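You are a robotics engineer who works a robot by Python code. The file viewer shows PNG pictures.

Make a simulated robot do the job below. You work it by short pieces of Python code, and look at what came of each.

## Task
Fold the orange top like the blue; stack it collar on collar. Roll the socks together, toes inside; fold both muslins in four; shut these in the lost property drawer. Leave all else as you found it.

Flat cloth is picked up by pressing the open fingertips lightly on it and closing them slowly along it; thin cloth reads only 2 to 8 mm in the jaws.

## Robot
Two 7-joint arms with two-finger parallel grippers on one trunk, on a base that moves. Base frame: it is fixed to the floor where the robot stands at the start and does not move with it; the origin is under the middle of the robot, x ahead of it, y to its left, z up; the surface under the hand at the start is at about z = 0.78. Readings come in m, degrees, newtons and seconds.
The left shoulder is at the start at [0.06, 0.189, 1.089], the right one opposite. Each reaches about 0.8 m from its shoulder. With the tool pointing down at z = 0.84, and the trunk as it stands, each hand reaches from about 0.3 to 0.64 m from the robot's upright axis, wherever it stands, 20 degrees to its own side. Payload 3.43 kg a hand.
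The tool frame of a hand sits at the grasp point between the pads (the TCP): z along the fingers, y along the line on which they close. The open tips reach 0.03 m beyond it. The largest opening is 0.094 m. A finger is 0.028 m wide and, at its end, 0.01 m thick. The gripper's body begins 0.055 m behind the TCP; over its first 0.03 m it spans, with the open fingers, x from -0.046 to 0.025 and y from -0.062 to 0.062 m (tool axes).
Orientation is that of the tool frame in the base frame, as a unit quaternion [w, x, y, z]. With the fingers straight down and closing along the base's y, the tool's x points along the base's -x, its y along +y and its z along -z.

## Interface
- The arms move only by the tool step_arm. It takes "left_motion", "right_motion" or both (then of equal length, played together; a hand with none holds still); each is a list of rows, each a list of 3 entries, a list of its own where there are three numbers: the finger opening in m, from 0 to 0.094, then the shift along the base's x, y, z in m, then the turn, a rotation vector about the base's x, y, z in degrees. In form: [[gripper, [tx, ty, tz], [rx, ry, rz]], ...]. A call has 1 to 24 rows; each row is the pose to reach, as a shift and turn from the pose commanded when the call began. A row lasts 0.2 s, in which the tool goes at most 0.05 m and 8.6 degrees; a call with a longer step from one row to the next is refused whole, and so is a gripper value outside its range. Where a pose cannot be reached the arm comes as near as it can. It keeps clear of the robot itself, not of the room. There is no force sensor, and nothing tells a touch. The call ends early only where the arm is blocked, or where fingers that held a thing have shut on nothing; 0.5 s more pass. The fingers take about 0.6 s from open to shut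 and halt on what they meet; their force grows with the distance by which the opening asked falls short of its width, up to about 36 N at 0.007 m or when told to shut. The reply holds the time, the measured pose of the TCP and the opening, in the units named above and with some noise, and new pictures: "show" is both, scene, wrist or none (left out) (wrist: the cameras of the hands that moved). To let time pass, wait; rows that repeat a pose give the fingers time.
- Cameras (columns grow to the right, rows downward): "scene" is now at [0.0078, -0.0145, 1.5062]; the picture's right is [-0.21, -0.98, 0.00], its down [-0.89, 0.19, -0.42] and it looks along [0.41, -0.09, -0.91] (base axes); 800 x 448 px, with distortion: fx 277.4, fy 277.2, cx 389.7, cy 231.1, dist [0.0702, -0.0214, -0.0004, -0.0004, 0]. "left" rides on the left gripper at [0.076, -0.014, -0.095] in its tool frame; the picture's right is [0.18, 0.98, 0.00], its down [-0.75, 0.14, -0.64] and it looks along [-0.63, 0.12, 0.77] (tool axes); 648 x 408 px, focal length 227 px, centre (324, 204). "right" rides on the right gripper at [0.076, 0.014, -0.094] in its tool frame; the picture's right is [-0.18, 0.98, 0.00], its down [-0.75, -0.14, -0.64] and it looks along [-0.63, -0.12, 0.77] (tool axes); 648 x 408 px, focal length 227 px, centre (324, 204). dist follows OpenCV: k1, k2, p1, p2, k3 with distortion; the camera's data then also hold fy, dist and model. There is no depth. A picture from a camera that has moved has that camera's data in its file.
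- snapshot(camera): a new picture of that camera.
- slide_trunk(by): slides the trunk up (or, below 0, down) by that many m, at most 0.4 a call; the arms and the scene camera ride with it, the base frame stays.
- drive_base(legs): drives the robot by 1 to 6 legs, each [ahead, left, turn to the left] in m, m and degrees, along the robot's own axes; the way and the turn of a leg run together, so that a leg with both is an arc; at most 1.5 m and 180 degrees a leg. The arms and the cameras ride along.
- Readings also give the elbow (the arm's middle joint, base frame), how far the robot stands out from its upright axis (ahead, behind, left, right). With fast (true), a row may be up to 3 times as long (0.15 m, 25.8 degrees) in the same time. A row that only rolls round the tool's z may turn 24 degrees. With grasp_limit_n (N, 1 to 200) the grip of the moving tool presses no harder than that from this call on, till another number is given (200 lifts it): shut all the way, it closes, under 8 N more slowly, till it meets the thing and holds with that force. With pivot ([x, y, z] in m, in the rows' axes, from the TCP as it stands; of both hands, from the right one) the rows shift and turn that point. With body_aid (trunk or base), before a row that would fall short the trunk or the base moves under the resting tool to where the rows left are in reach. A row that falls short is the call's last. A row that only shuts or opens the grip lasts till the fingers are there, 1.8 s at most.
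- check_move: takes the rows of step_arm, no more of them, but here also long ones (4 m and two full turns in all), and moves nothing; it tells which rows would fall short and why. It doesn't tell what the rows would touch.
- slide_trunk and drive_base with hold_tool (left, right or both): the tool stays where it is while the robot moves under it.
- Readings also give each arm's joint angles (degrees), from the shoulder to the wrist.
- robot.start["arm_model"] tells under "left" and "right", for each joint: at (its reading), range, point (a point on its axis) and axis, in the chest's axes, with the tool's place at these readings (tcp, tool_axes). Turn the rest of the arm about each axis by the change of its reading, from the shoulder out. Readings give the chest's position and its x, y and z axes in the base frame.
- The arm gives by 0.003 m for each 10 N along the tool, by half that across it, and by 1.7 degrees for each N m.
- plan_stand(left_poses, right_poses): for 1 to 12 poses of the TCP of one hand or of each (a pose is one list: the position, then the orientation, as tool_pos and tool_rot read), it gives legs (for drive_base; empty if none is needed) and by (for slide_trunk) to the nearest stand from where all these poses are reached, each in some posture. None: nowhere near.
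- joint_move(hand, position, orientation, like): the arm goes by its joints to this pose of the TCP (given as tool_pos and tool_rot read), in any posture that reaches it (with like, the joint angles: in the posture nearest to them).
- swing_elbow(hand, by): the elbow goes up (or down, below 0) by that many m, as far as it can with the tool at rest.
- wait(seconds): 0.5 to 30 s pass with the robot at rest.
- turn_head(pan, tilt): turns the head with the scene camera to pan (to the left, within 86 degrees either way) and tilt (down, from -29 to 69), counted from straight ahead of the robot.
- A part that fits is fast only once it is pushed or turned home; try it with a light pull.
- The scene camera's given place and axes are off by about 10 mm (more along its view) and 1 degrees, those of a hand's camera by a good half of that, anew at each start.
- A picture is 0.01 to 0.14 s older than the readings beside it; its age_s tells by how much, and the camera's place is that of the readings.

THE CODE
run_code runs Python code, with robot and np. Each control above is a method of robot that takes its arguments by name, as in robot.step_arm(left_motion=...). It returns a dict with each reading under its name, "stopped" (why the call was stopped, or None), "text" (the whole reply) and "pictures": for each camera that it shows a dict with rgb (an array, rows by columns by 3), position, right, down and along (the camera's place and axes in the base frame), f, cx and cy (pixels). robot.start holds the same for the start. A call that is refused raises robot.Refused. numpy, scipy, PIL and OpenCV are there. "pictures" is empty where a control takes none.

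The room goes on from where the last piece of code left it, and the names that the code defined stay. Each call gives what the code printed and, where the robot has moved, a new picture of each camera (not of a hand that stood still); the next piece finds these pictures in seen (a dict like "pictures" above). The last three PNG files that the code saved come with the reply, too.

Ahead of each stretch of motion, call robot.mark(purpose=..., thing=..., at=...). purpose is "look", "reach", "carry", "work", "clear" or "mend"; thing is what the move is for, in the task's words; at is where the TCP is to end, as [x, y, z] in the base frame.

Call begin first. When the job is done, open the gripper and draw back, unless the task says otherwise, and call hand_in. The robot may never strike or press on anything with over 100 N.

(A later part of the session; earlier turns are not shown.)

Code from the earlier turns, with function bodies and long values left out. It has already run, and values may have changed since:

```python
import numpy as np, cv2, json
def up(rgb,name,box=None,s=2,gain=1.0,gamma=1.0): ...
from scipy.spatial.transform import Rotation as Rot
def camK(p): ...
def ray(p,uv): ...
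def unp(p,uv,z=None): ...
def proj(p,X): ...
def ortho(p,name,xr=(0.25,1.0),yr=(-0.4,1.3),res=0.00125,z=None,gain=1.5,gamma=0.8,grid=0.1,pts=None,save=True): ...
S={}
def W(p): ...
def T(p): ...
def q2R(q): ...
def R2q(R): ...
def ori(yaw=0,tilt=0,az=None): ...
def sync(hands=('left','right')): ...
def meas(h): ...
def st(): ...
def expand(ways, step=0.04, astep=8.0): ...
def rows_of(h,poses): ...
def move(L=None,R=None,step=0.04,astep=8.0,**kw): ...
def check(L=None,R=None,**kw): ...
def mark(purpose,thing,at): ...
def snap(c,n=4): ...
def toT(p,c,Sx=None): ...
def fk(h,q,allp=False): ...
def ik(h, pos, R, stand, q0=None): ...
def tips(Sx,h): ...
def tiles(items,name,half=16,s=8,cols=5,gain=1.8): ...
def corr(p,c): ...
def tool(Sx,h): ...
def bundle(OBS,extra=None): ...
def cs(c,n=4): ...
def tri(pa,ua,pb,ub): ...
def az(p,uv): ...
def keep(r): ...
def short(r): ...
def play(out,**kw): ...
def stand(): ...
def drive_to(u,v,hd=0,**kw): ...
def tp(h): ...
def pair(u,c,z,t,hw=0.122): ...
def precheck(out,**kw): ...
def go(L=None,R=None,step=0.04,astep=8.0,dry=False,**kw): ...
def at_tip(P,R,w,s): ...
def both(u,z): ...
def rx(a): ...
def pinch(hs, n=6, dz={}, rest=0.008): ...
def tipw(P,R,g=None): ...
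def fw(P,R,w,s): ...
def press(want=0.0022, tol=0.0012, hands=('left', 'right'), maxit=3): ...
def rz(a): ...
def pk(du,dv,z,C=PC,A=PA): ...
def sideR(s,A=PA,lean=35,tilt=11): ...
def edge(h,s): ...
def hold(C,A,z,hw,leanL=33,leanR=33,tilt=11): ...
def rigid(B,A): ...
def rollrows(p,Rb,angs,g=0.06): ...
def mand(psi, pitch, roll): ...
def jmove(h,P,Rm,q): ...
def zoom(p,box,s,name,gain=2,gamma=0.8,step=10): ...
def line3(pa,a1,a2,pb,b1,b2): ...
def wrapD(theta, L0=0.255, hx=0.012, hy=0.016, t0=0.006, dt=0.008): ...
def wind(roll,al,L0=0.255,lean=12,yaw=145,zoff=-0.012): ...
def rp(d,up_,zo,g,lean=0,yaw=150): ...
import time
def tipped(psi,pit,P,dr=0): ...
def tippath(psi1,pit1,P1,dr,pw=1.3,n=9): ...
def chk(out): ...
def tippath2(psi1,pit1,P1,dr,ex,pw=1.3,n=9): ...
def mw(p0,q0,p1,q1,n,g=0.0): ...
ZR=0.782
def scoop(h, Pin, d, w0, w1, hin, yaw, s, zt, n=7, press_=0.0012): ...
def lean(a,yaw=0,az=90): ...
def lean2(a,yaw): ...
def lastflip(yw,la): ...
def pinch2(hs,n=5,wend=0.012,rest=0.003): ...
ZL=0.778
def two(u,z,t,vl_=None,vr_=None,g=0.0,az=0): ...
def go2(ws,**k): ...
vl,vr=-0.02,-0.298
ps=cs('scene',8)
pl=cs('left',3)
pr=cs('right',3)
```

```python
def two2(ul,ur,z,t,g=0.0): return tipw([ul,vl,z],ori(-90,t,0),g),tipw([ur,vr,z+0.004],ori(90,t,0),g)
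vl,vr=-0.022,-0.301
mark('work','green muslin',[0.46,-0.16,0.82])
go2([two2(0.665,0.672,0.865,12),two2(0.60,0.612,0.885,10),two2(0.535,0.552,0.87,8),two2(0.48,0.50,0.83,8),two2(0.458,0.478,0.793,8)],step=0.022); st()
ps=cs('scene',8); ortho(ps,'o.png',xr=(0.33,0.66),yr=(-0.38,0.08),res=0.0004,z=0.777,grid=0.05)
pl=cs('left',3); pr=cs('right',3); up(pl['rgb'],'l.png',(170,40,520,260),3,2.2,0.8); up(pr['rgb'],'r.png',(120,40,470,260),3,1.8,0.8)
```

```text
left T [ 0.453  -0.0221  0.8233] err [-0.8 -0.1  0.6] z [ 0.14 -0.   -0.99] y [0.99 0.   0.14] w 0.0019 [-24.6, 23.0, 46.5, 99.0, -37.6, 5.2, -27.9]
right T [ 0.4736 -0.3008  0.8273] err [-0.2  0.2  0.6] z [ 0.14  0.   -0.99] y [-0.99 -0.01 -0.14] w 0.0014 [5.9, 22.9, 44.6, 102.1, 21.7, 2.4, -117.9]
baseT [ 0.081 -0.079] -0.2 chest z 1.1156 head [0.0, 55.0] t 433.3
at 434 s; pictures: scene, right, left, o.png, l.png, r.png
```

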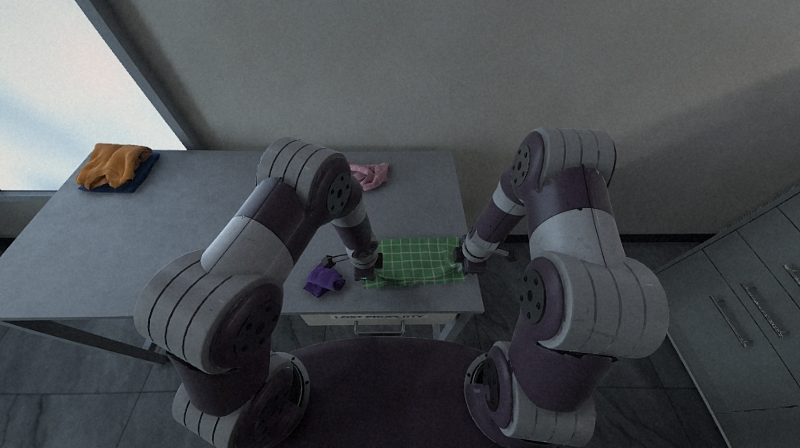

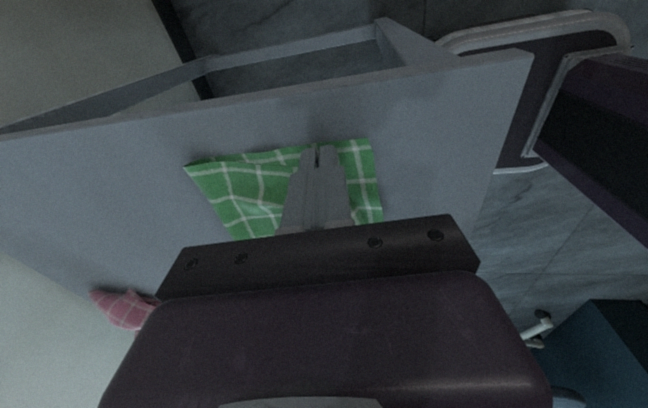

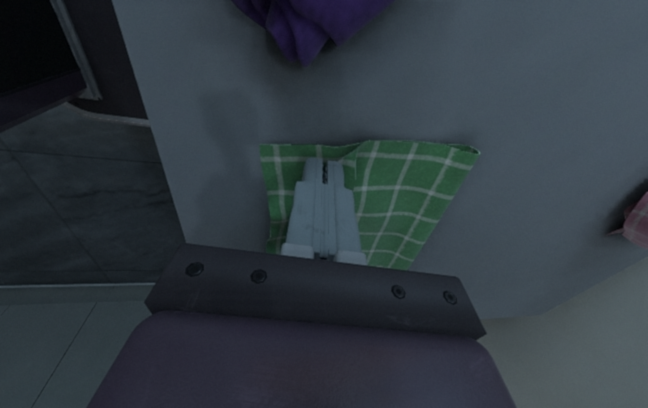

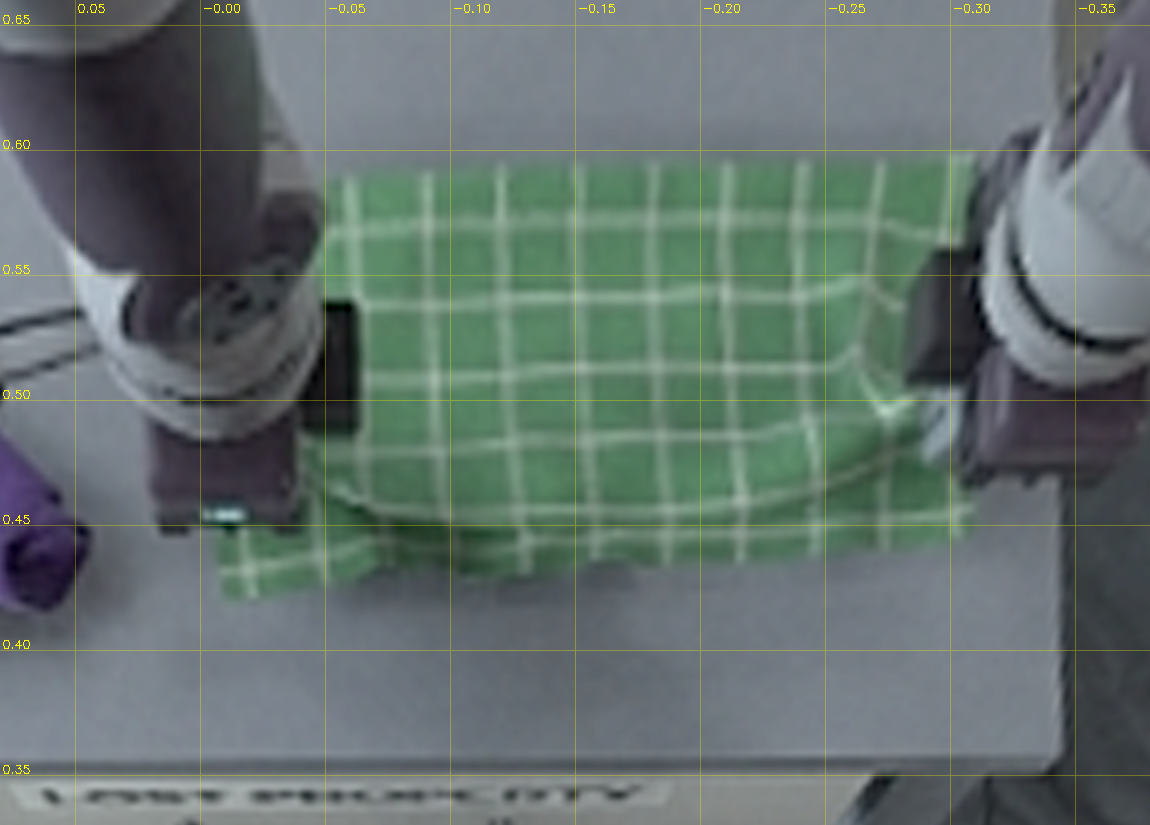

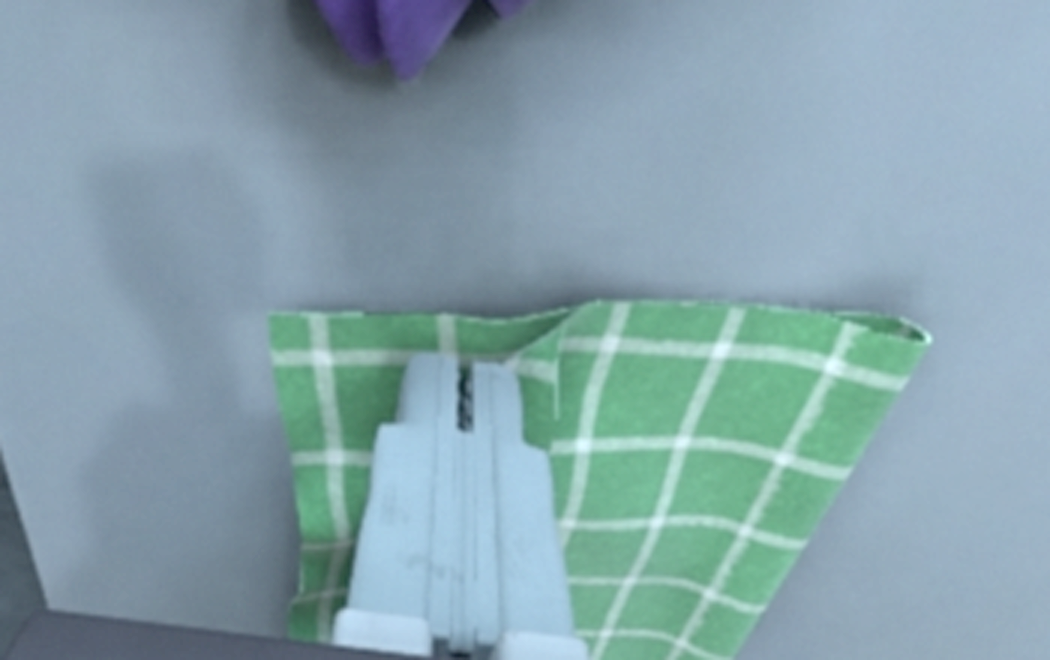

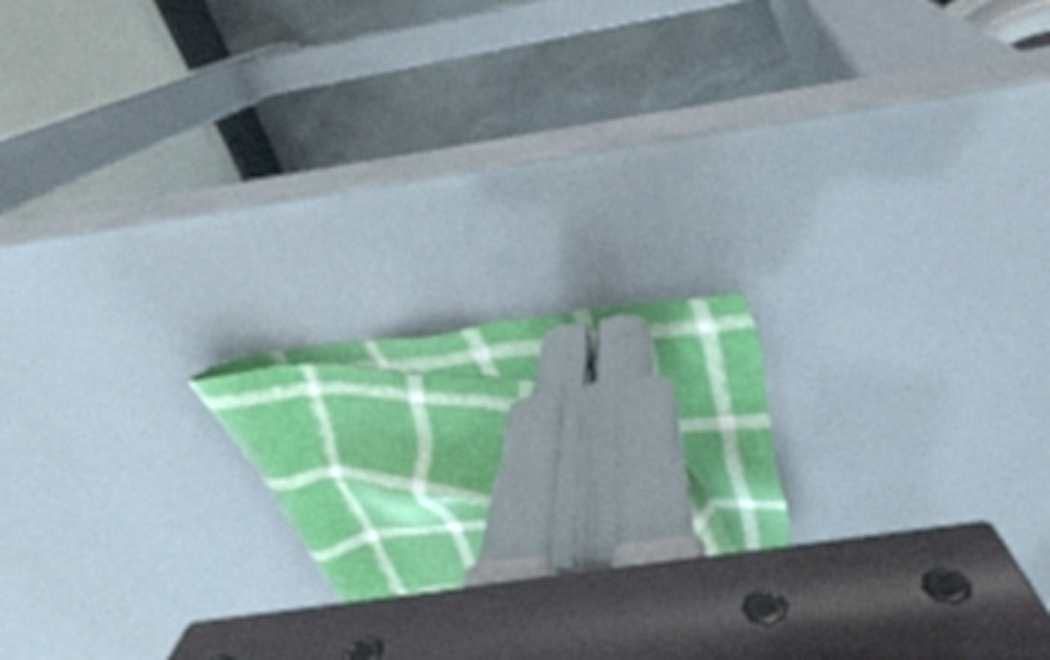

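```python
vl,vr=-0.021,-0.313
go2([two2(0.450,0.470,0.788,6),two2(0.444,0.464,0.785,4,0.02),two2(0.412,0.432,0.784,2,0.02),two2(0.412,0.432,0.81,0,0.03)],step=[0.008,0.004,0.012,0.02])
mark('reach','green muslin',[0.5,-0.02,0.9])
go(L=[tipw([0.46,0.03,0.89],ori(-60,0),0.04)],R=[tipw([0.47,-0.33,0.89],ori(60,0),0.04)]); st()
ps=cs('scene',8); ortho(ps,'o.png',xr=(0.33,0.66),yr=(-0.38,0.08),res=0.0004,z=0.777,grid=0.05)
pl=cs('left',3); pr=cs('right',3); up(pl['rgb'],'l.png',(70,40,520,260),3,2.2,0.8); up(pr['rgb'],'r.png',(120,40,570,260),3,1.8,0.8)
```

```text
left T [0.4599 0.0303 0.9201] err [-0.1  0.3  0.1] z [-0. -0. -1.] y [ 0.87  0.5  -0.  ] w 0.0408 [-13.7, 34.8, -5.3, 129.9, 0.4, 20.5, -46.6]
right T [ 0.4705 -0.33    0.9207] err [0.5 0.  0.7] z [ 0.  0. -1.] y [-0.87  0.5  -0.  ] w 0.0405 [10.4, 24.1, 15.6, 116.7, 0.0, 23.3, -70.5]
baseT [ 0.081 -0.079] -0.2 chest z 1.1154 head [0.0, 55.0] t 437.7
at 438 s; pictures: scene, right, left, o.png, l.png, r.png
```

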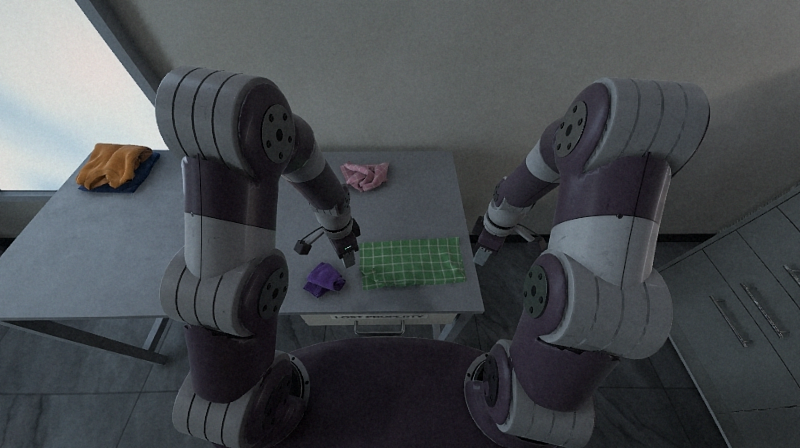

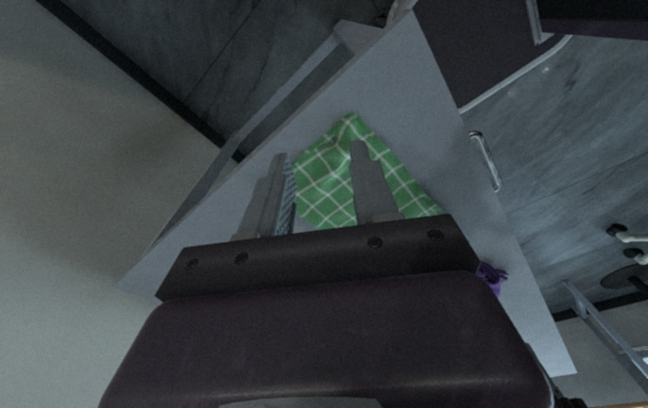

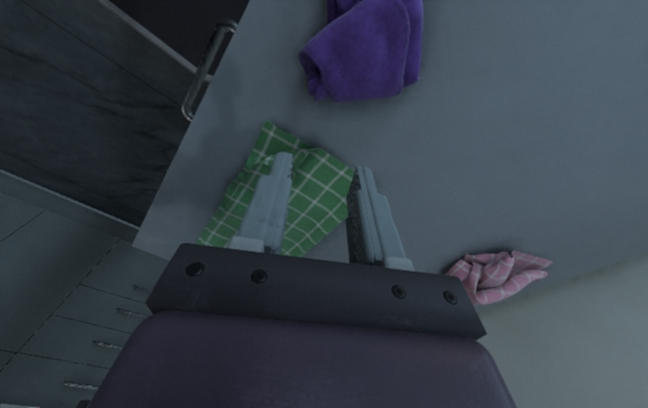

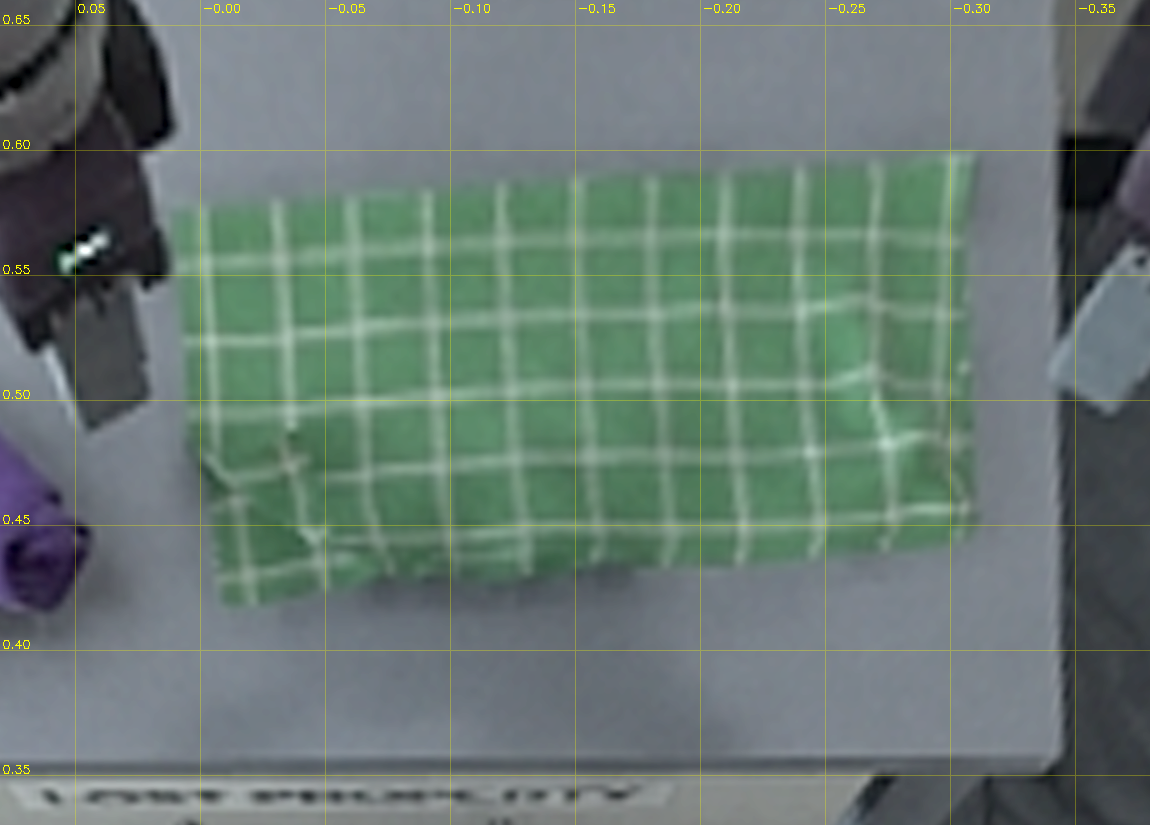

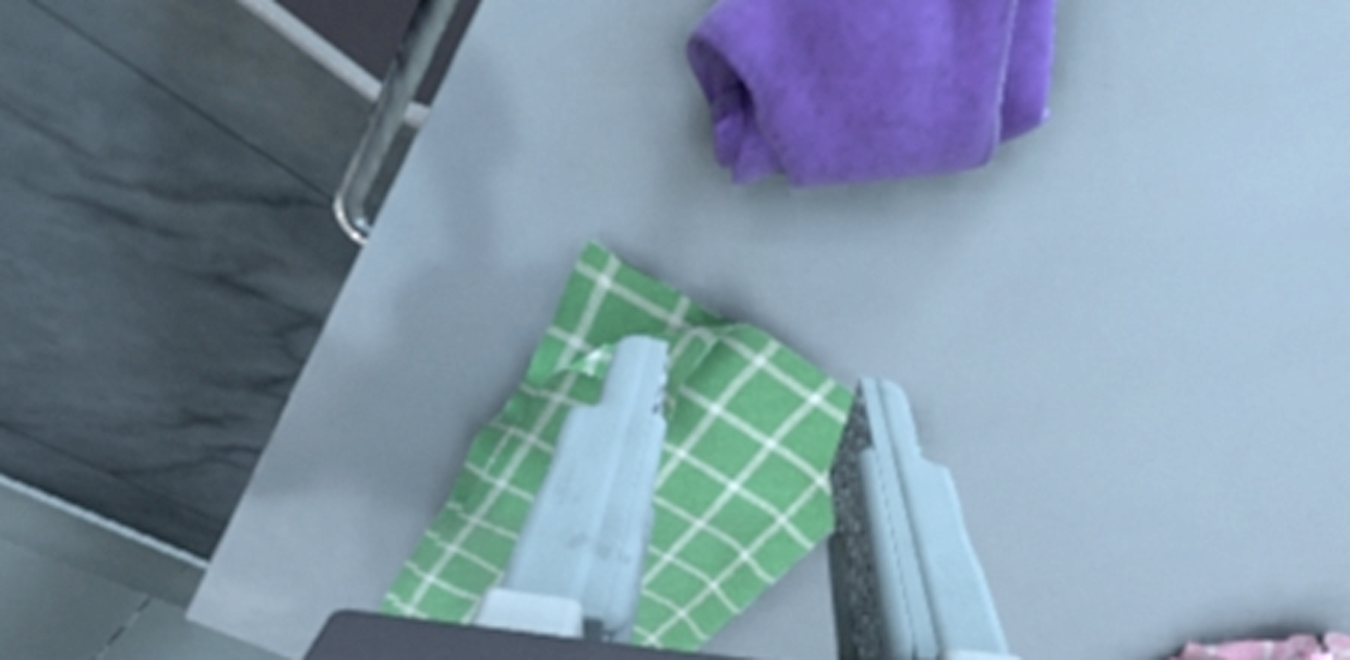

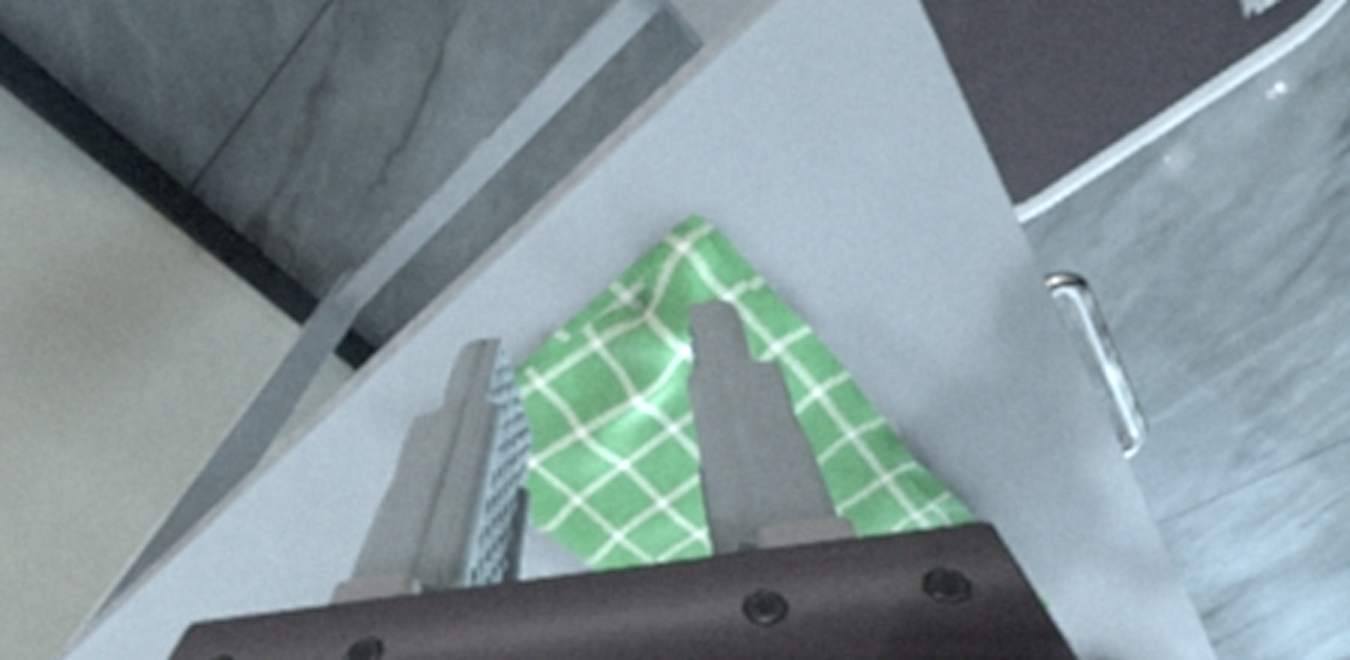

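```python
mark('work','green muslin',[0.485,-0.04,0.83])
go(L=[tipw([0.475,-0.035,0.825],ori(-115,0),0.06)]); st()
pl=cs('left',6); up(pl['rgb'],'l.png',(200,70,440,250),5,2.2,0.8)
ortho(pl,'o.png',xr=(0.40,0.54),yr=(-0.1,0.04),res=0.00018,z=0.782,grid=0.02,gain=2.0)
```

```text
left T [ 0.4738 -0.036   0.8546] err [-1.2 -1.  -0.4] z [ 0.  0. -1.] y [ 0.9  -0.43  0.  ] w 0.0597 [-23.5, 47.0, -1.8, 119.0, -0.5, 15.6, -91.2]
right T [ 0.4701 -0.3302  0.9206] err [ 0.1 -0.2  0.6] z [ 0.  0. -1.] y [-0.87  0.5  -0.  ] w 0.0405 [10.4, 24.1, 15.6, 116.8, 0.0, 23.2, -70.6]
baseT [ 0.081 -0.079] -0.2 chest z 1.1154 head [0.0, 55.0] t 439.6
at 440 s; pictures: scene, left, l.png, o.png
```

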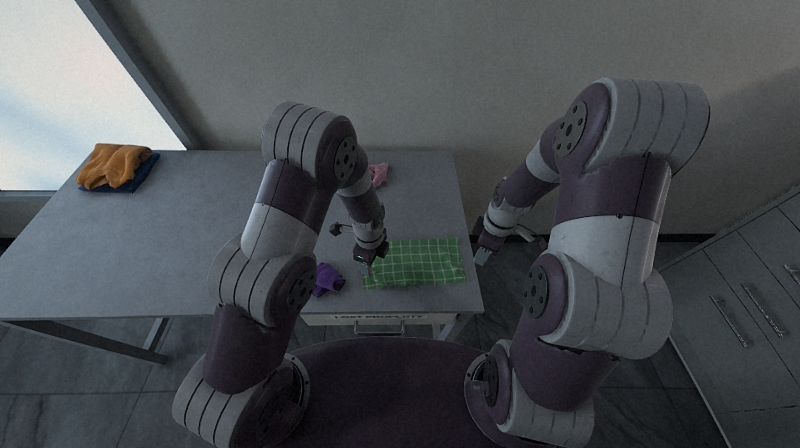

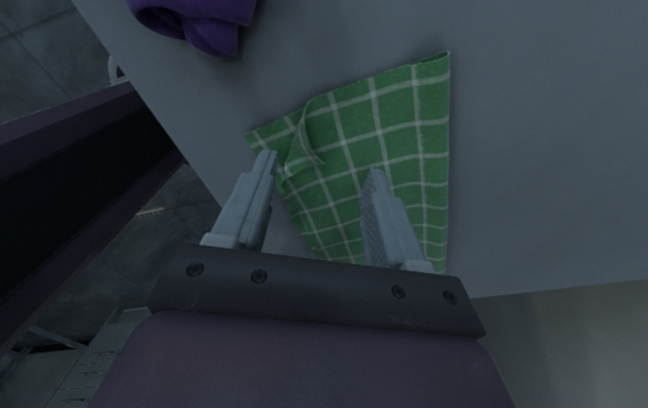

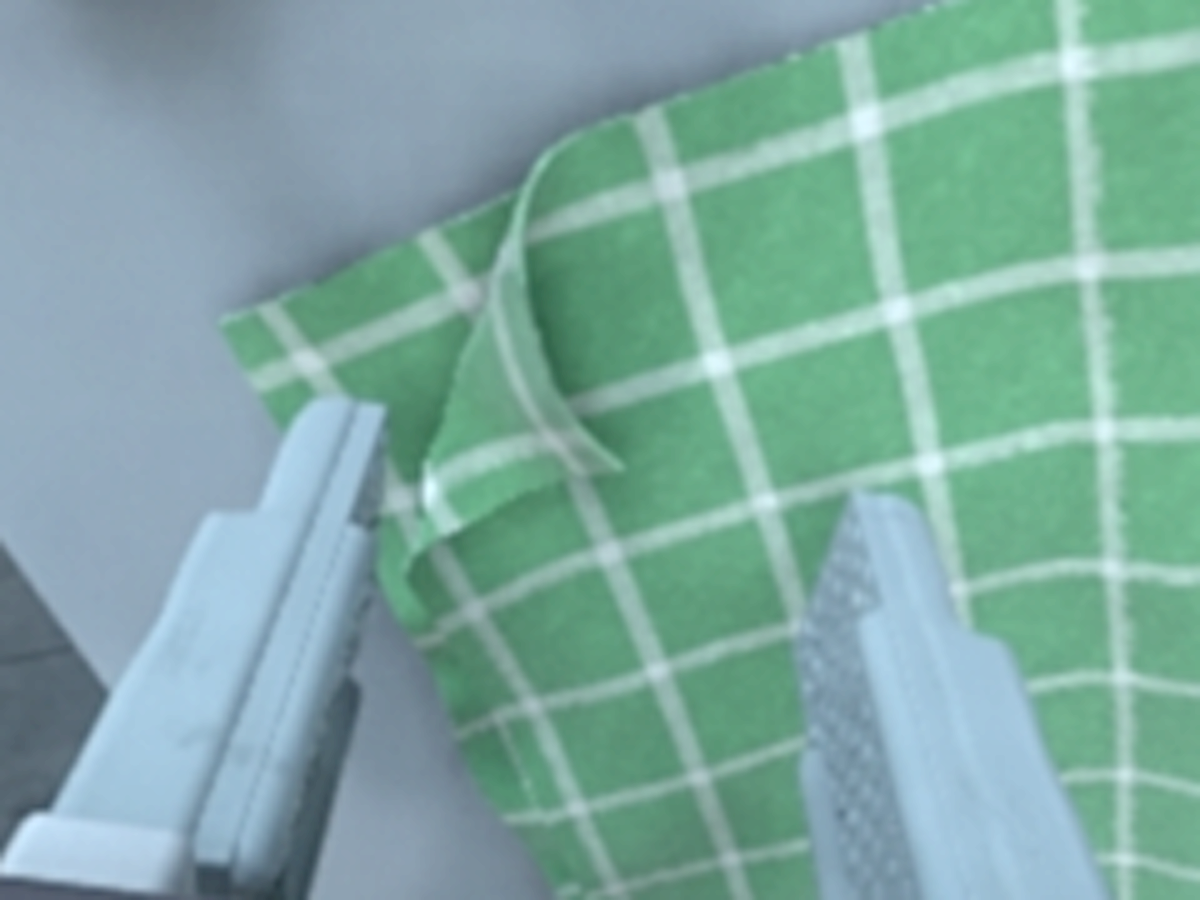

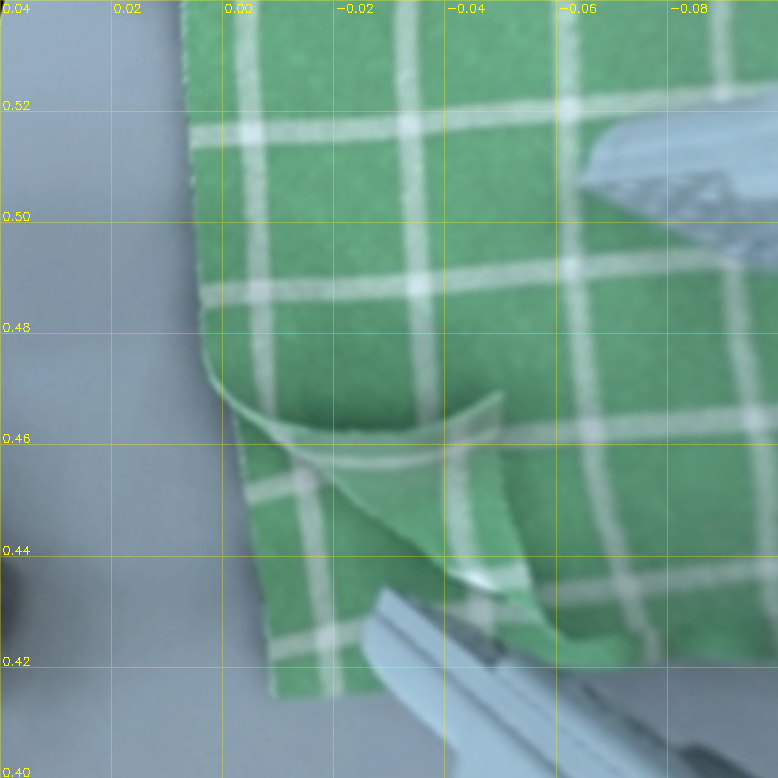

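```python
st()
```

```text
left T [ 0.4738 -0.036   0.8546] err [-1.2 -1.  -0.4] z [ 0.  0. -1.] y [ 0.9  -0.43  0.  ] w 0.0597 [-23.5, 47.0, -1.8, 119.0, -0.5, 15.6, -91.2]
right T [ 0.4701 -0.3302  0.9206] err [ 0.1 -0.2  0.6] z [ 0.  0. -1.] y [-0.87  0.5  -0.  ] w 0.0405 [10.4, 24.1, 15.6, 116.8, 0.0, 23.2, -70.6]
baseT [ 0.081 -0.079] -0.2 chest z 1.1154 head [0.0, 55.0] t 439.6
at 440 s; pictures: none, as the robot has not moved
```

```python
pl=cs('left'); ps=cs('scene'); pr=cs('right')
up(pl['rgb'],'l.png',(0,0,648,408),2,1.4,0.8)
ortho(pl,'lo.png',xr=(0.36,0.64),yr=(-0.2,0.12),res=0.0004,z=ZL,grid=0.05)
ortho(ps,'so.png',xr=(0.3,1.05),yr=(-0.4,0.55),res=0.001,grid=0.1)
```

```text
at 440 s; pictures: l.png, lo.png, so.png
```

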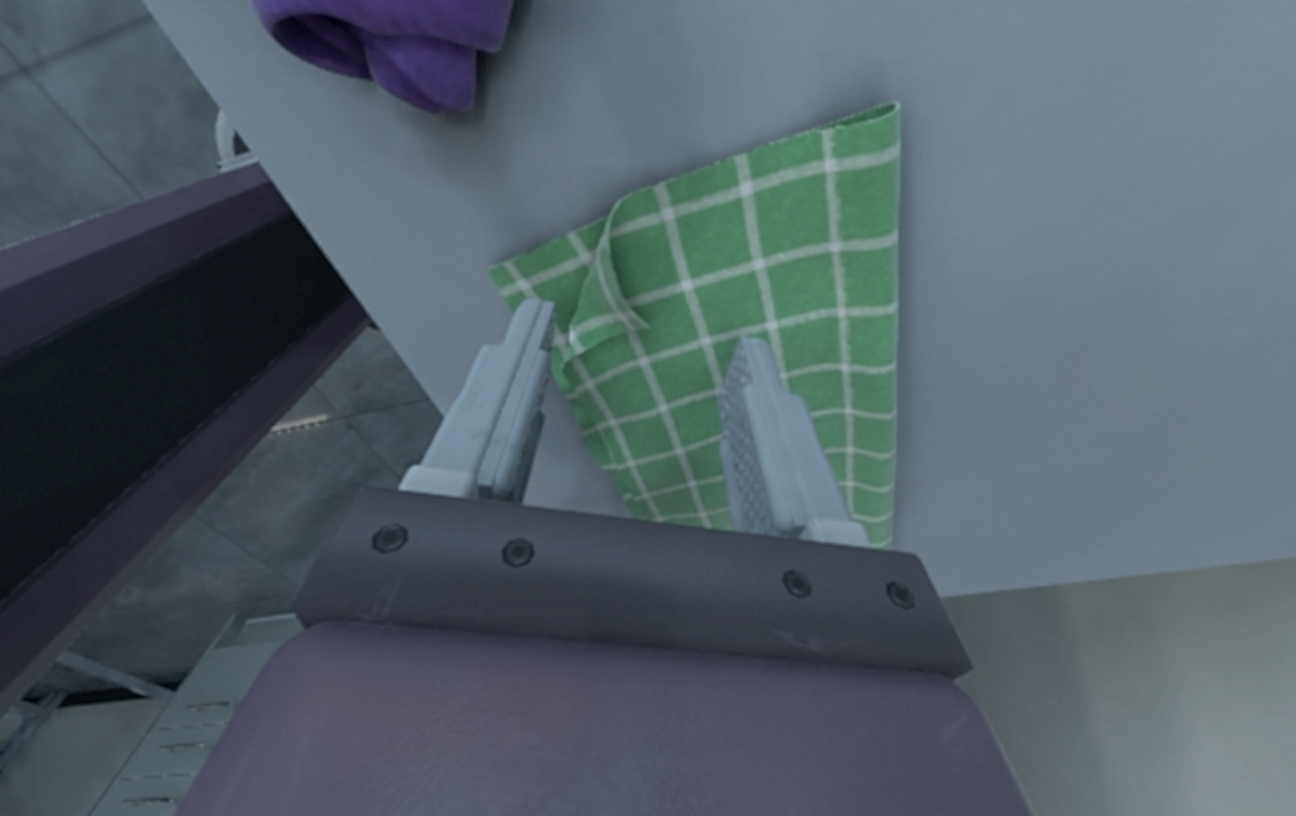

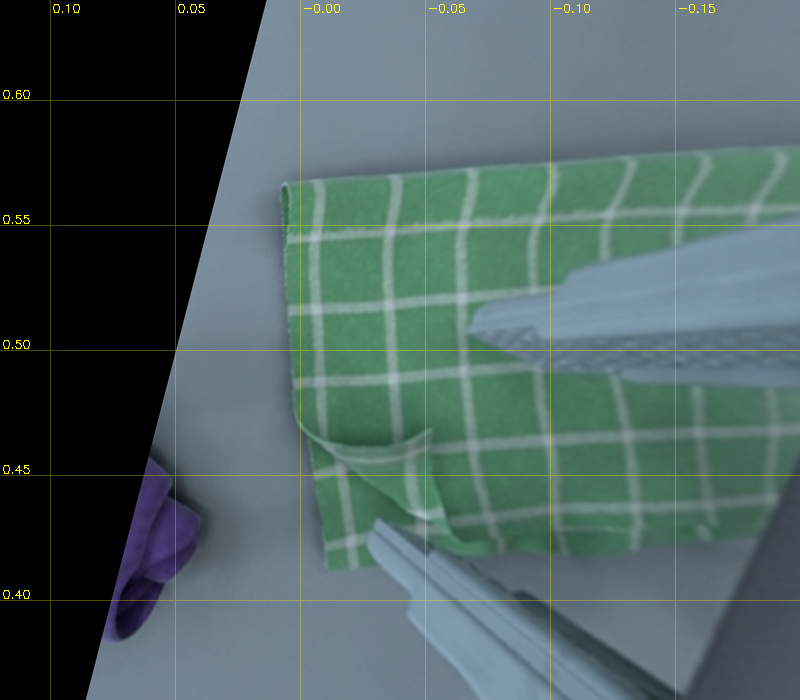

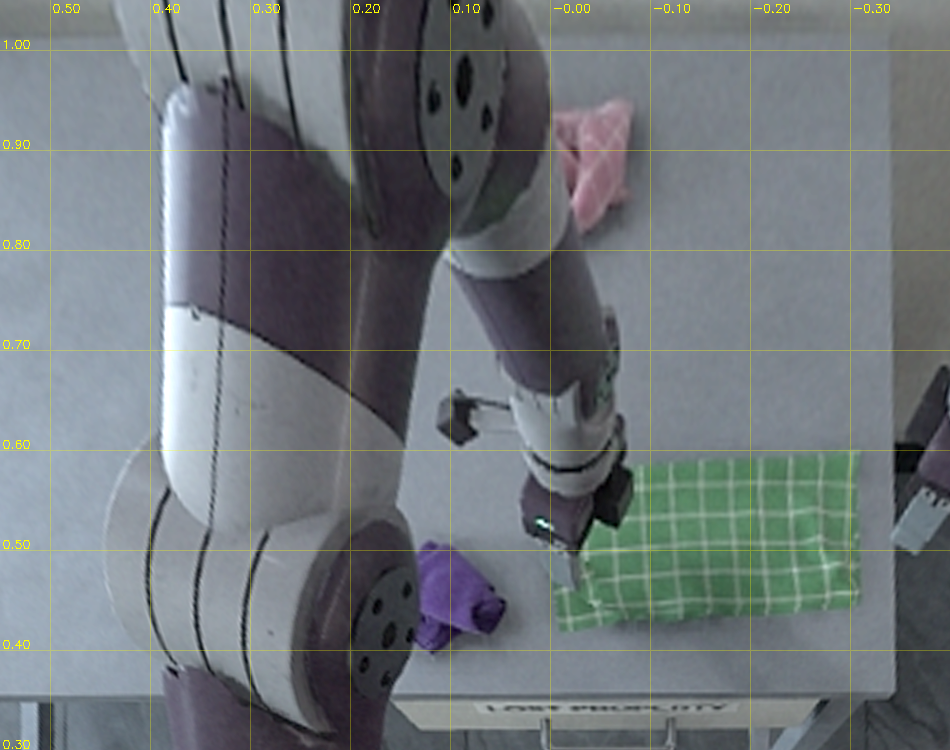

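```python
Rb=ori(-125,0)
mark('work','green muslin',(0.415,-0.010,0.812))
go(L=[((0.497,-0.068,0.835),Rb,0.02),((0.497,-0.068,0.8125),Rb,0.015)],step=0.03)
go(L=[((0.447,-0.033,0.8125),Rb,0.015),((0.418,-0.012,0.8115),Rb,0.015),((0.415,-0.010,0.83),Rb,0.02),((0.44,-0.03,0.87),ori(-115,0),0.04)],step=0.015)
st()
pl=cs('left')
up(pl['rgb'],'l.png',(0,0,648,408),2,1.4,0.8)
ortho(pl,'lo.png',xr=(0.36,0.64),yr=(-0.2,0.12),res=0.0004,z=ZL,grid=0.05)
```

```text
left T [ 0.4388 -0.0303  0.871 ] err [-1.2 -0.3  1. ] z [ 0.  0. -1.] y [ 0.91 -0.42  0.  ] w 0.0397 [-25.1, 40.0, 1.7, 125.8, -0.6, 12.2, -89.2]
right T [ 0.47   -0.3301  0.9206] err [ 0.  -0.1  0.6] z [ 0.  0. -1.] y [-0.87  0.5  -0.  ] w 0.0405 [10.4, 24.1, 15.6, 116.7, 0.0, 23.3, -70.6]
baseT [ 0.081 -0.079] -0.2 chest z 1.1154 head [0.0, 55.0] t 443.8
at 444 s; pictures: scene, left, l.png, lo.png
```

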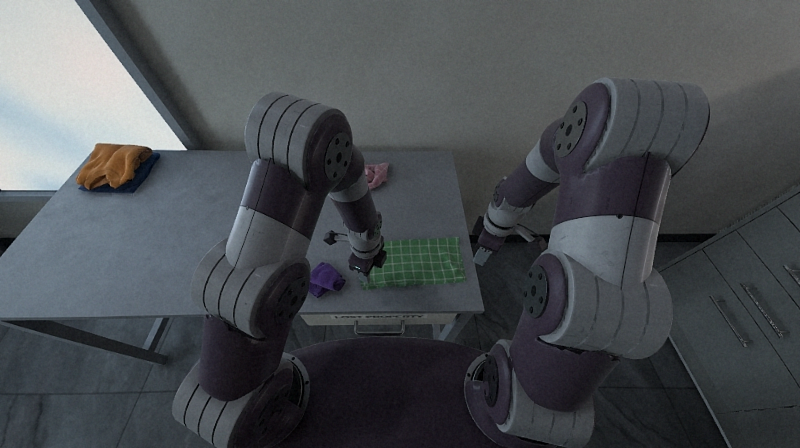

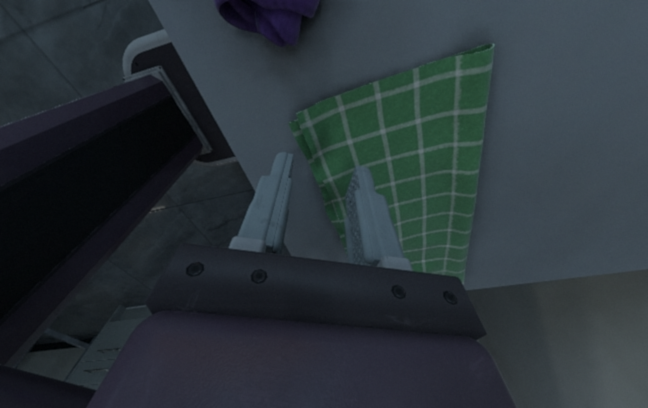

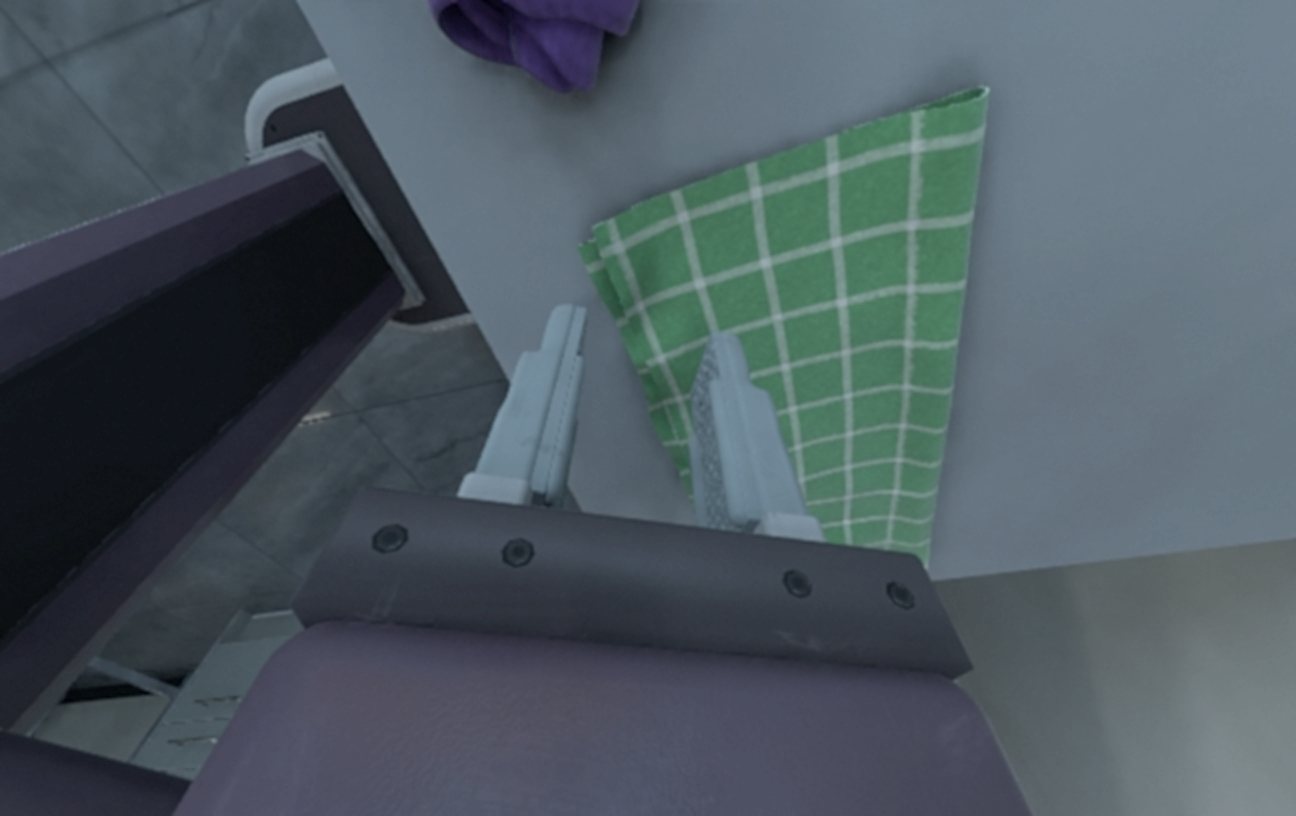

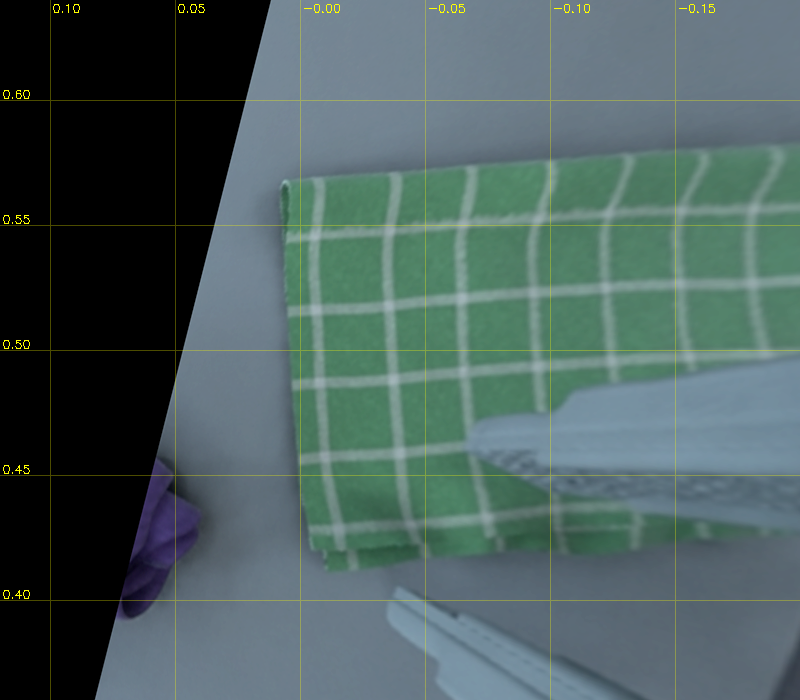

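```python
print(S.keys())
pr=cs('right')
up(pr['rgb'],'r.png',(0,0,648,408),2,1.4,0.8)
ortho(pr,'ro.png',xr=(0.38,0.66),yr=(-0.38,-0.06),res=0.0004,z=ZR,grid=0.05)
```

```text
dict_keys(['stopped', 'time_s', 'left_tool_pos', 'left_tool_rot', 'left_width', 'left_joint angles', 'left_elbow', 'right_tool_pos', 'right_tool_rot', 'right_width', 'right_joint angles', 'right_elbow', "left joints allow a turn about the tool's z of", 'trunk travel left (down, up)', 'robot x, y, heading', 'stands out', 'chest position', 'chest axes', 'head pan, tilt'])
at 444 s; pictures: r.png, ro.png
```

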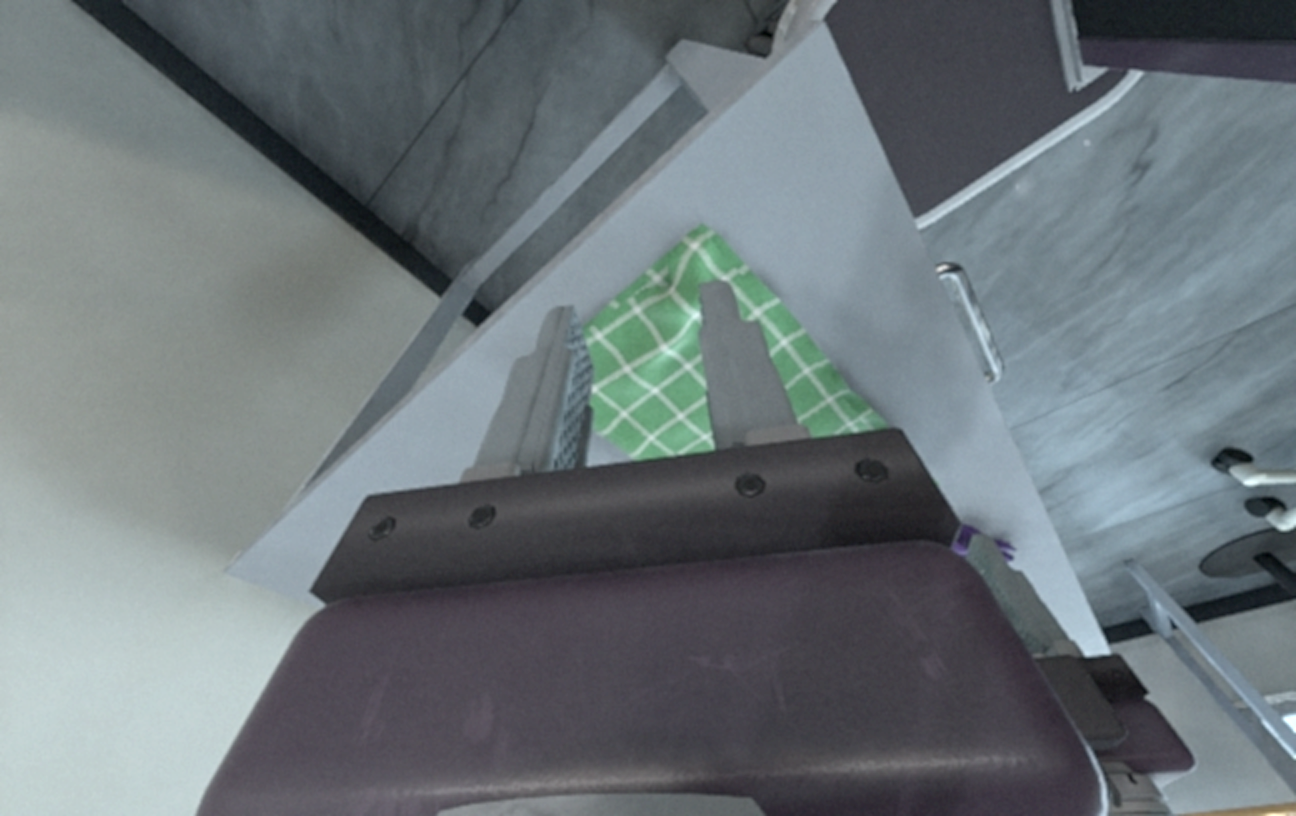

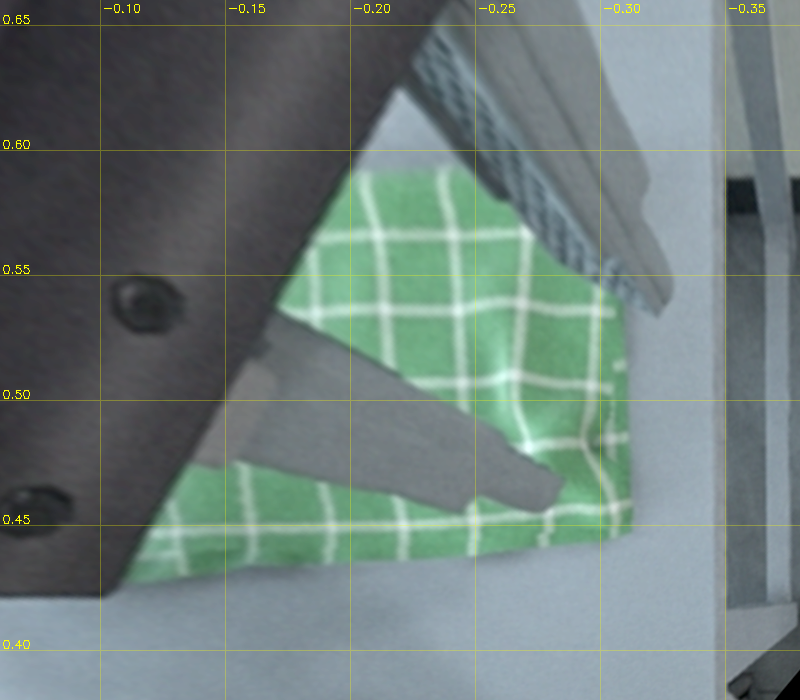

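```python
def virt(w,sv):
    s=stand(); Rv=Rot.from_euler('z',s[2]-sv[2],degrees=True)
    p=Rv.apply(np.array(w[0])-[sv[0],sv[1],0])+[s[0],s[1],0]
    if len(sv)>3: p[2]+=s[3]-sv[3]
    return [p,Rv*w[1],w[2] if w[2] is not None else 0.02]
def vchk(L,R,sv):
    out={}
    if L: out['left']=[virt(w,sv) for w in L]
    if R: out['right']=[virt(w,sv) for w in R]
    return chk(out)
def foldpath(A,B,yaw,t0,t1,az,side=0,saz=0):
    A=np.array(A);B=np.array(B); ws=[]
    for f,z,t in [(0,0.85,t0),(0,0.78,t0),(0.15,0.84,t0),(0.5,0.885,(t0+t1)/2),(0.85,0.84,t1),(1,0.79,t1)]:
        R_=Rot.from_rotvec(np.radians(side)*np.array([np.sin(np.radians(saz)),-np.cos(np.radians(saz)),0]))*ori(yaw,t,az)
        ws.append(tipw([*(A+(B-A)*f),z],R_,0.02))
    return ws
NL,FL,NR,FR=(0.435,-0.022),(0.553,-0.008),(0.46,-0.296),(0.578,-0.296)
for sv in [(0.081,-0.079,0),(0.1,0.05,-20),(0.15,0.1,-30),(0.15,0.15,-40),(0.2,0.2,-50)]:
    for d in ('RL','LR'):
        if d=='RL': L=foldpath(FR,FL,-180,0,15,-90); R=foldpath(NR,NL,0,0,15,-90)
        else: L=foldpath(FL,FR,-180,0,10,90); R=foldpath(NL,NR,0,0,10,90)
        try:
            ok,tx=vchk(L,R,sv)
        except Exception as e: ok,tx=False,str(e)
        print(sv,d,ok,tx[:300].replace('\n',' | '))
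```

```text
(0.081, -0.079, 0) RL False left hand would fall short: row 1, 2, 3, 5, 6 (row 1: joint 6 at its end (1 is at the shoulder); short by 0.049 m and 10.0 degrees; another posture of the arm reaches the last pose; with body_aid the robot looks for a place from which the rows are in reach) | right hand would fall short: row 6 (row 6:
(0.081, -0.079, 0) LR False left hand would fall short: row 5, 6 (row 5: joint 6 at its end (1 is at the shoulder); short by 0.089 m and 5.0 degrees; no clear posture reaches the last pose from here; it does with the base 0.0 m ahead and -0.2 to the left; with body_aid the robot looks for a place from which the rows are in rea
(0.1, 0.05, -20) RL False left hand would fall short: row 1, 2, 3 (row 1: joint 6 at its end (1 is at the shoulder); short by 0.068 m and 11.0 degrees; another posture of the arm reaches the last pose; with body_aid the robot looks for a place from which the rows are in reach)
(0.1, 0.05, -20) LR False left hand would fall short: row 5, 6 (row 5: joint 6 at its end (1 is at the shoulder); short by 0.103 m and 4.0 degrees; no clear posture reaches the last pose from here; it does with the base 0.141 m ahead and -0.141 to the left; with body_aid the robot looks for a place from which the rows are in
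(0.15, 0.1, -30) RL False left hand would fall short: row 1, 2, 3 (row 1: joint 3, 6 at its end (1 is at the shoulder); short by 0.048 m and 6.0 degrees; another posture of the arm reaches the last pose; with body_aid the robot looks for a place from which the rows are in reach)
(0.15, 0.1, -30) LR False left hand would fall short: row 5, 6 (row 5: joint 6 at its end (1 is at the shoulder); short by 0.078 m and 3.0 degrees; no clear posture reaches the last pose from here; it does with the base 0.141 m ahead and -0.141 to the left; it does with the tool turned by [-10.0, -28.0, -4.0] degrees about t
(0.15, 0.15, -40) RL False left hand would fall short: row 1, 2, 3 (row 1: joint 6 at its end (1 is at the shoulder); short by 0.06 m and 5.0 degrees; another posture of the arm reaches the last pose; with body_aid the robot looks for a place from which the rows are in reach)
(0.15, 0.15, -40) LR False left hand would fall short: row 5, 6 (row 5: joint 3, 6 at its end (1 is at the shoulder); short by 0.086 m and 4.0 degrees; no clear posture reaches the last pose from here; it does with the base 0.2 m ahead and 0.0 to the left; with body_aid the robot looks for a place from which the rows are in r
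(0.2, 0.2, -50) RL False left hand would fall short: row 1, 2, 3 (row 1: joint 6 at its end (1 is at the shoulder); short by 0.054 m and 3.0 degrees; another posture of the arm reaches the last pose; with body_aid the robot looks for a place from which the rows are in reach)
(0.2, 0.2, -50) LR False left hand would fall short: row 5, 6 (row 5: joint 6 at its end (1 is at the shoulder); short by 0.08 m and 3.0 degrees; no clear posture reaches the last pose from here; it does with the base 0.2 m ahead and 0.0 to the left; it does with the tool turned by [-21.0, -21.0, 0.0] degrees about the base
at 444 s; pictures: scene
```

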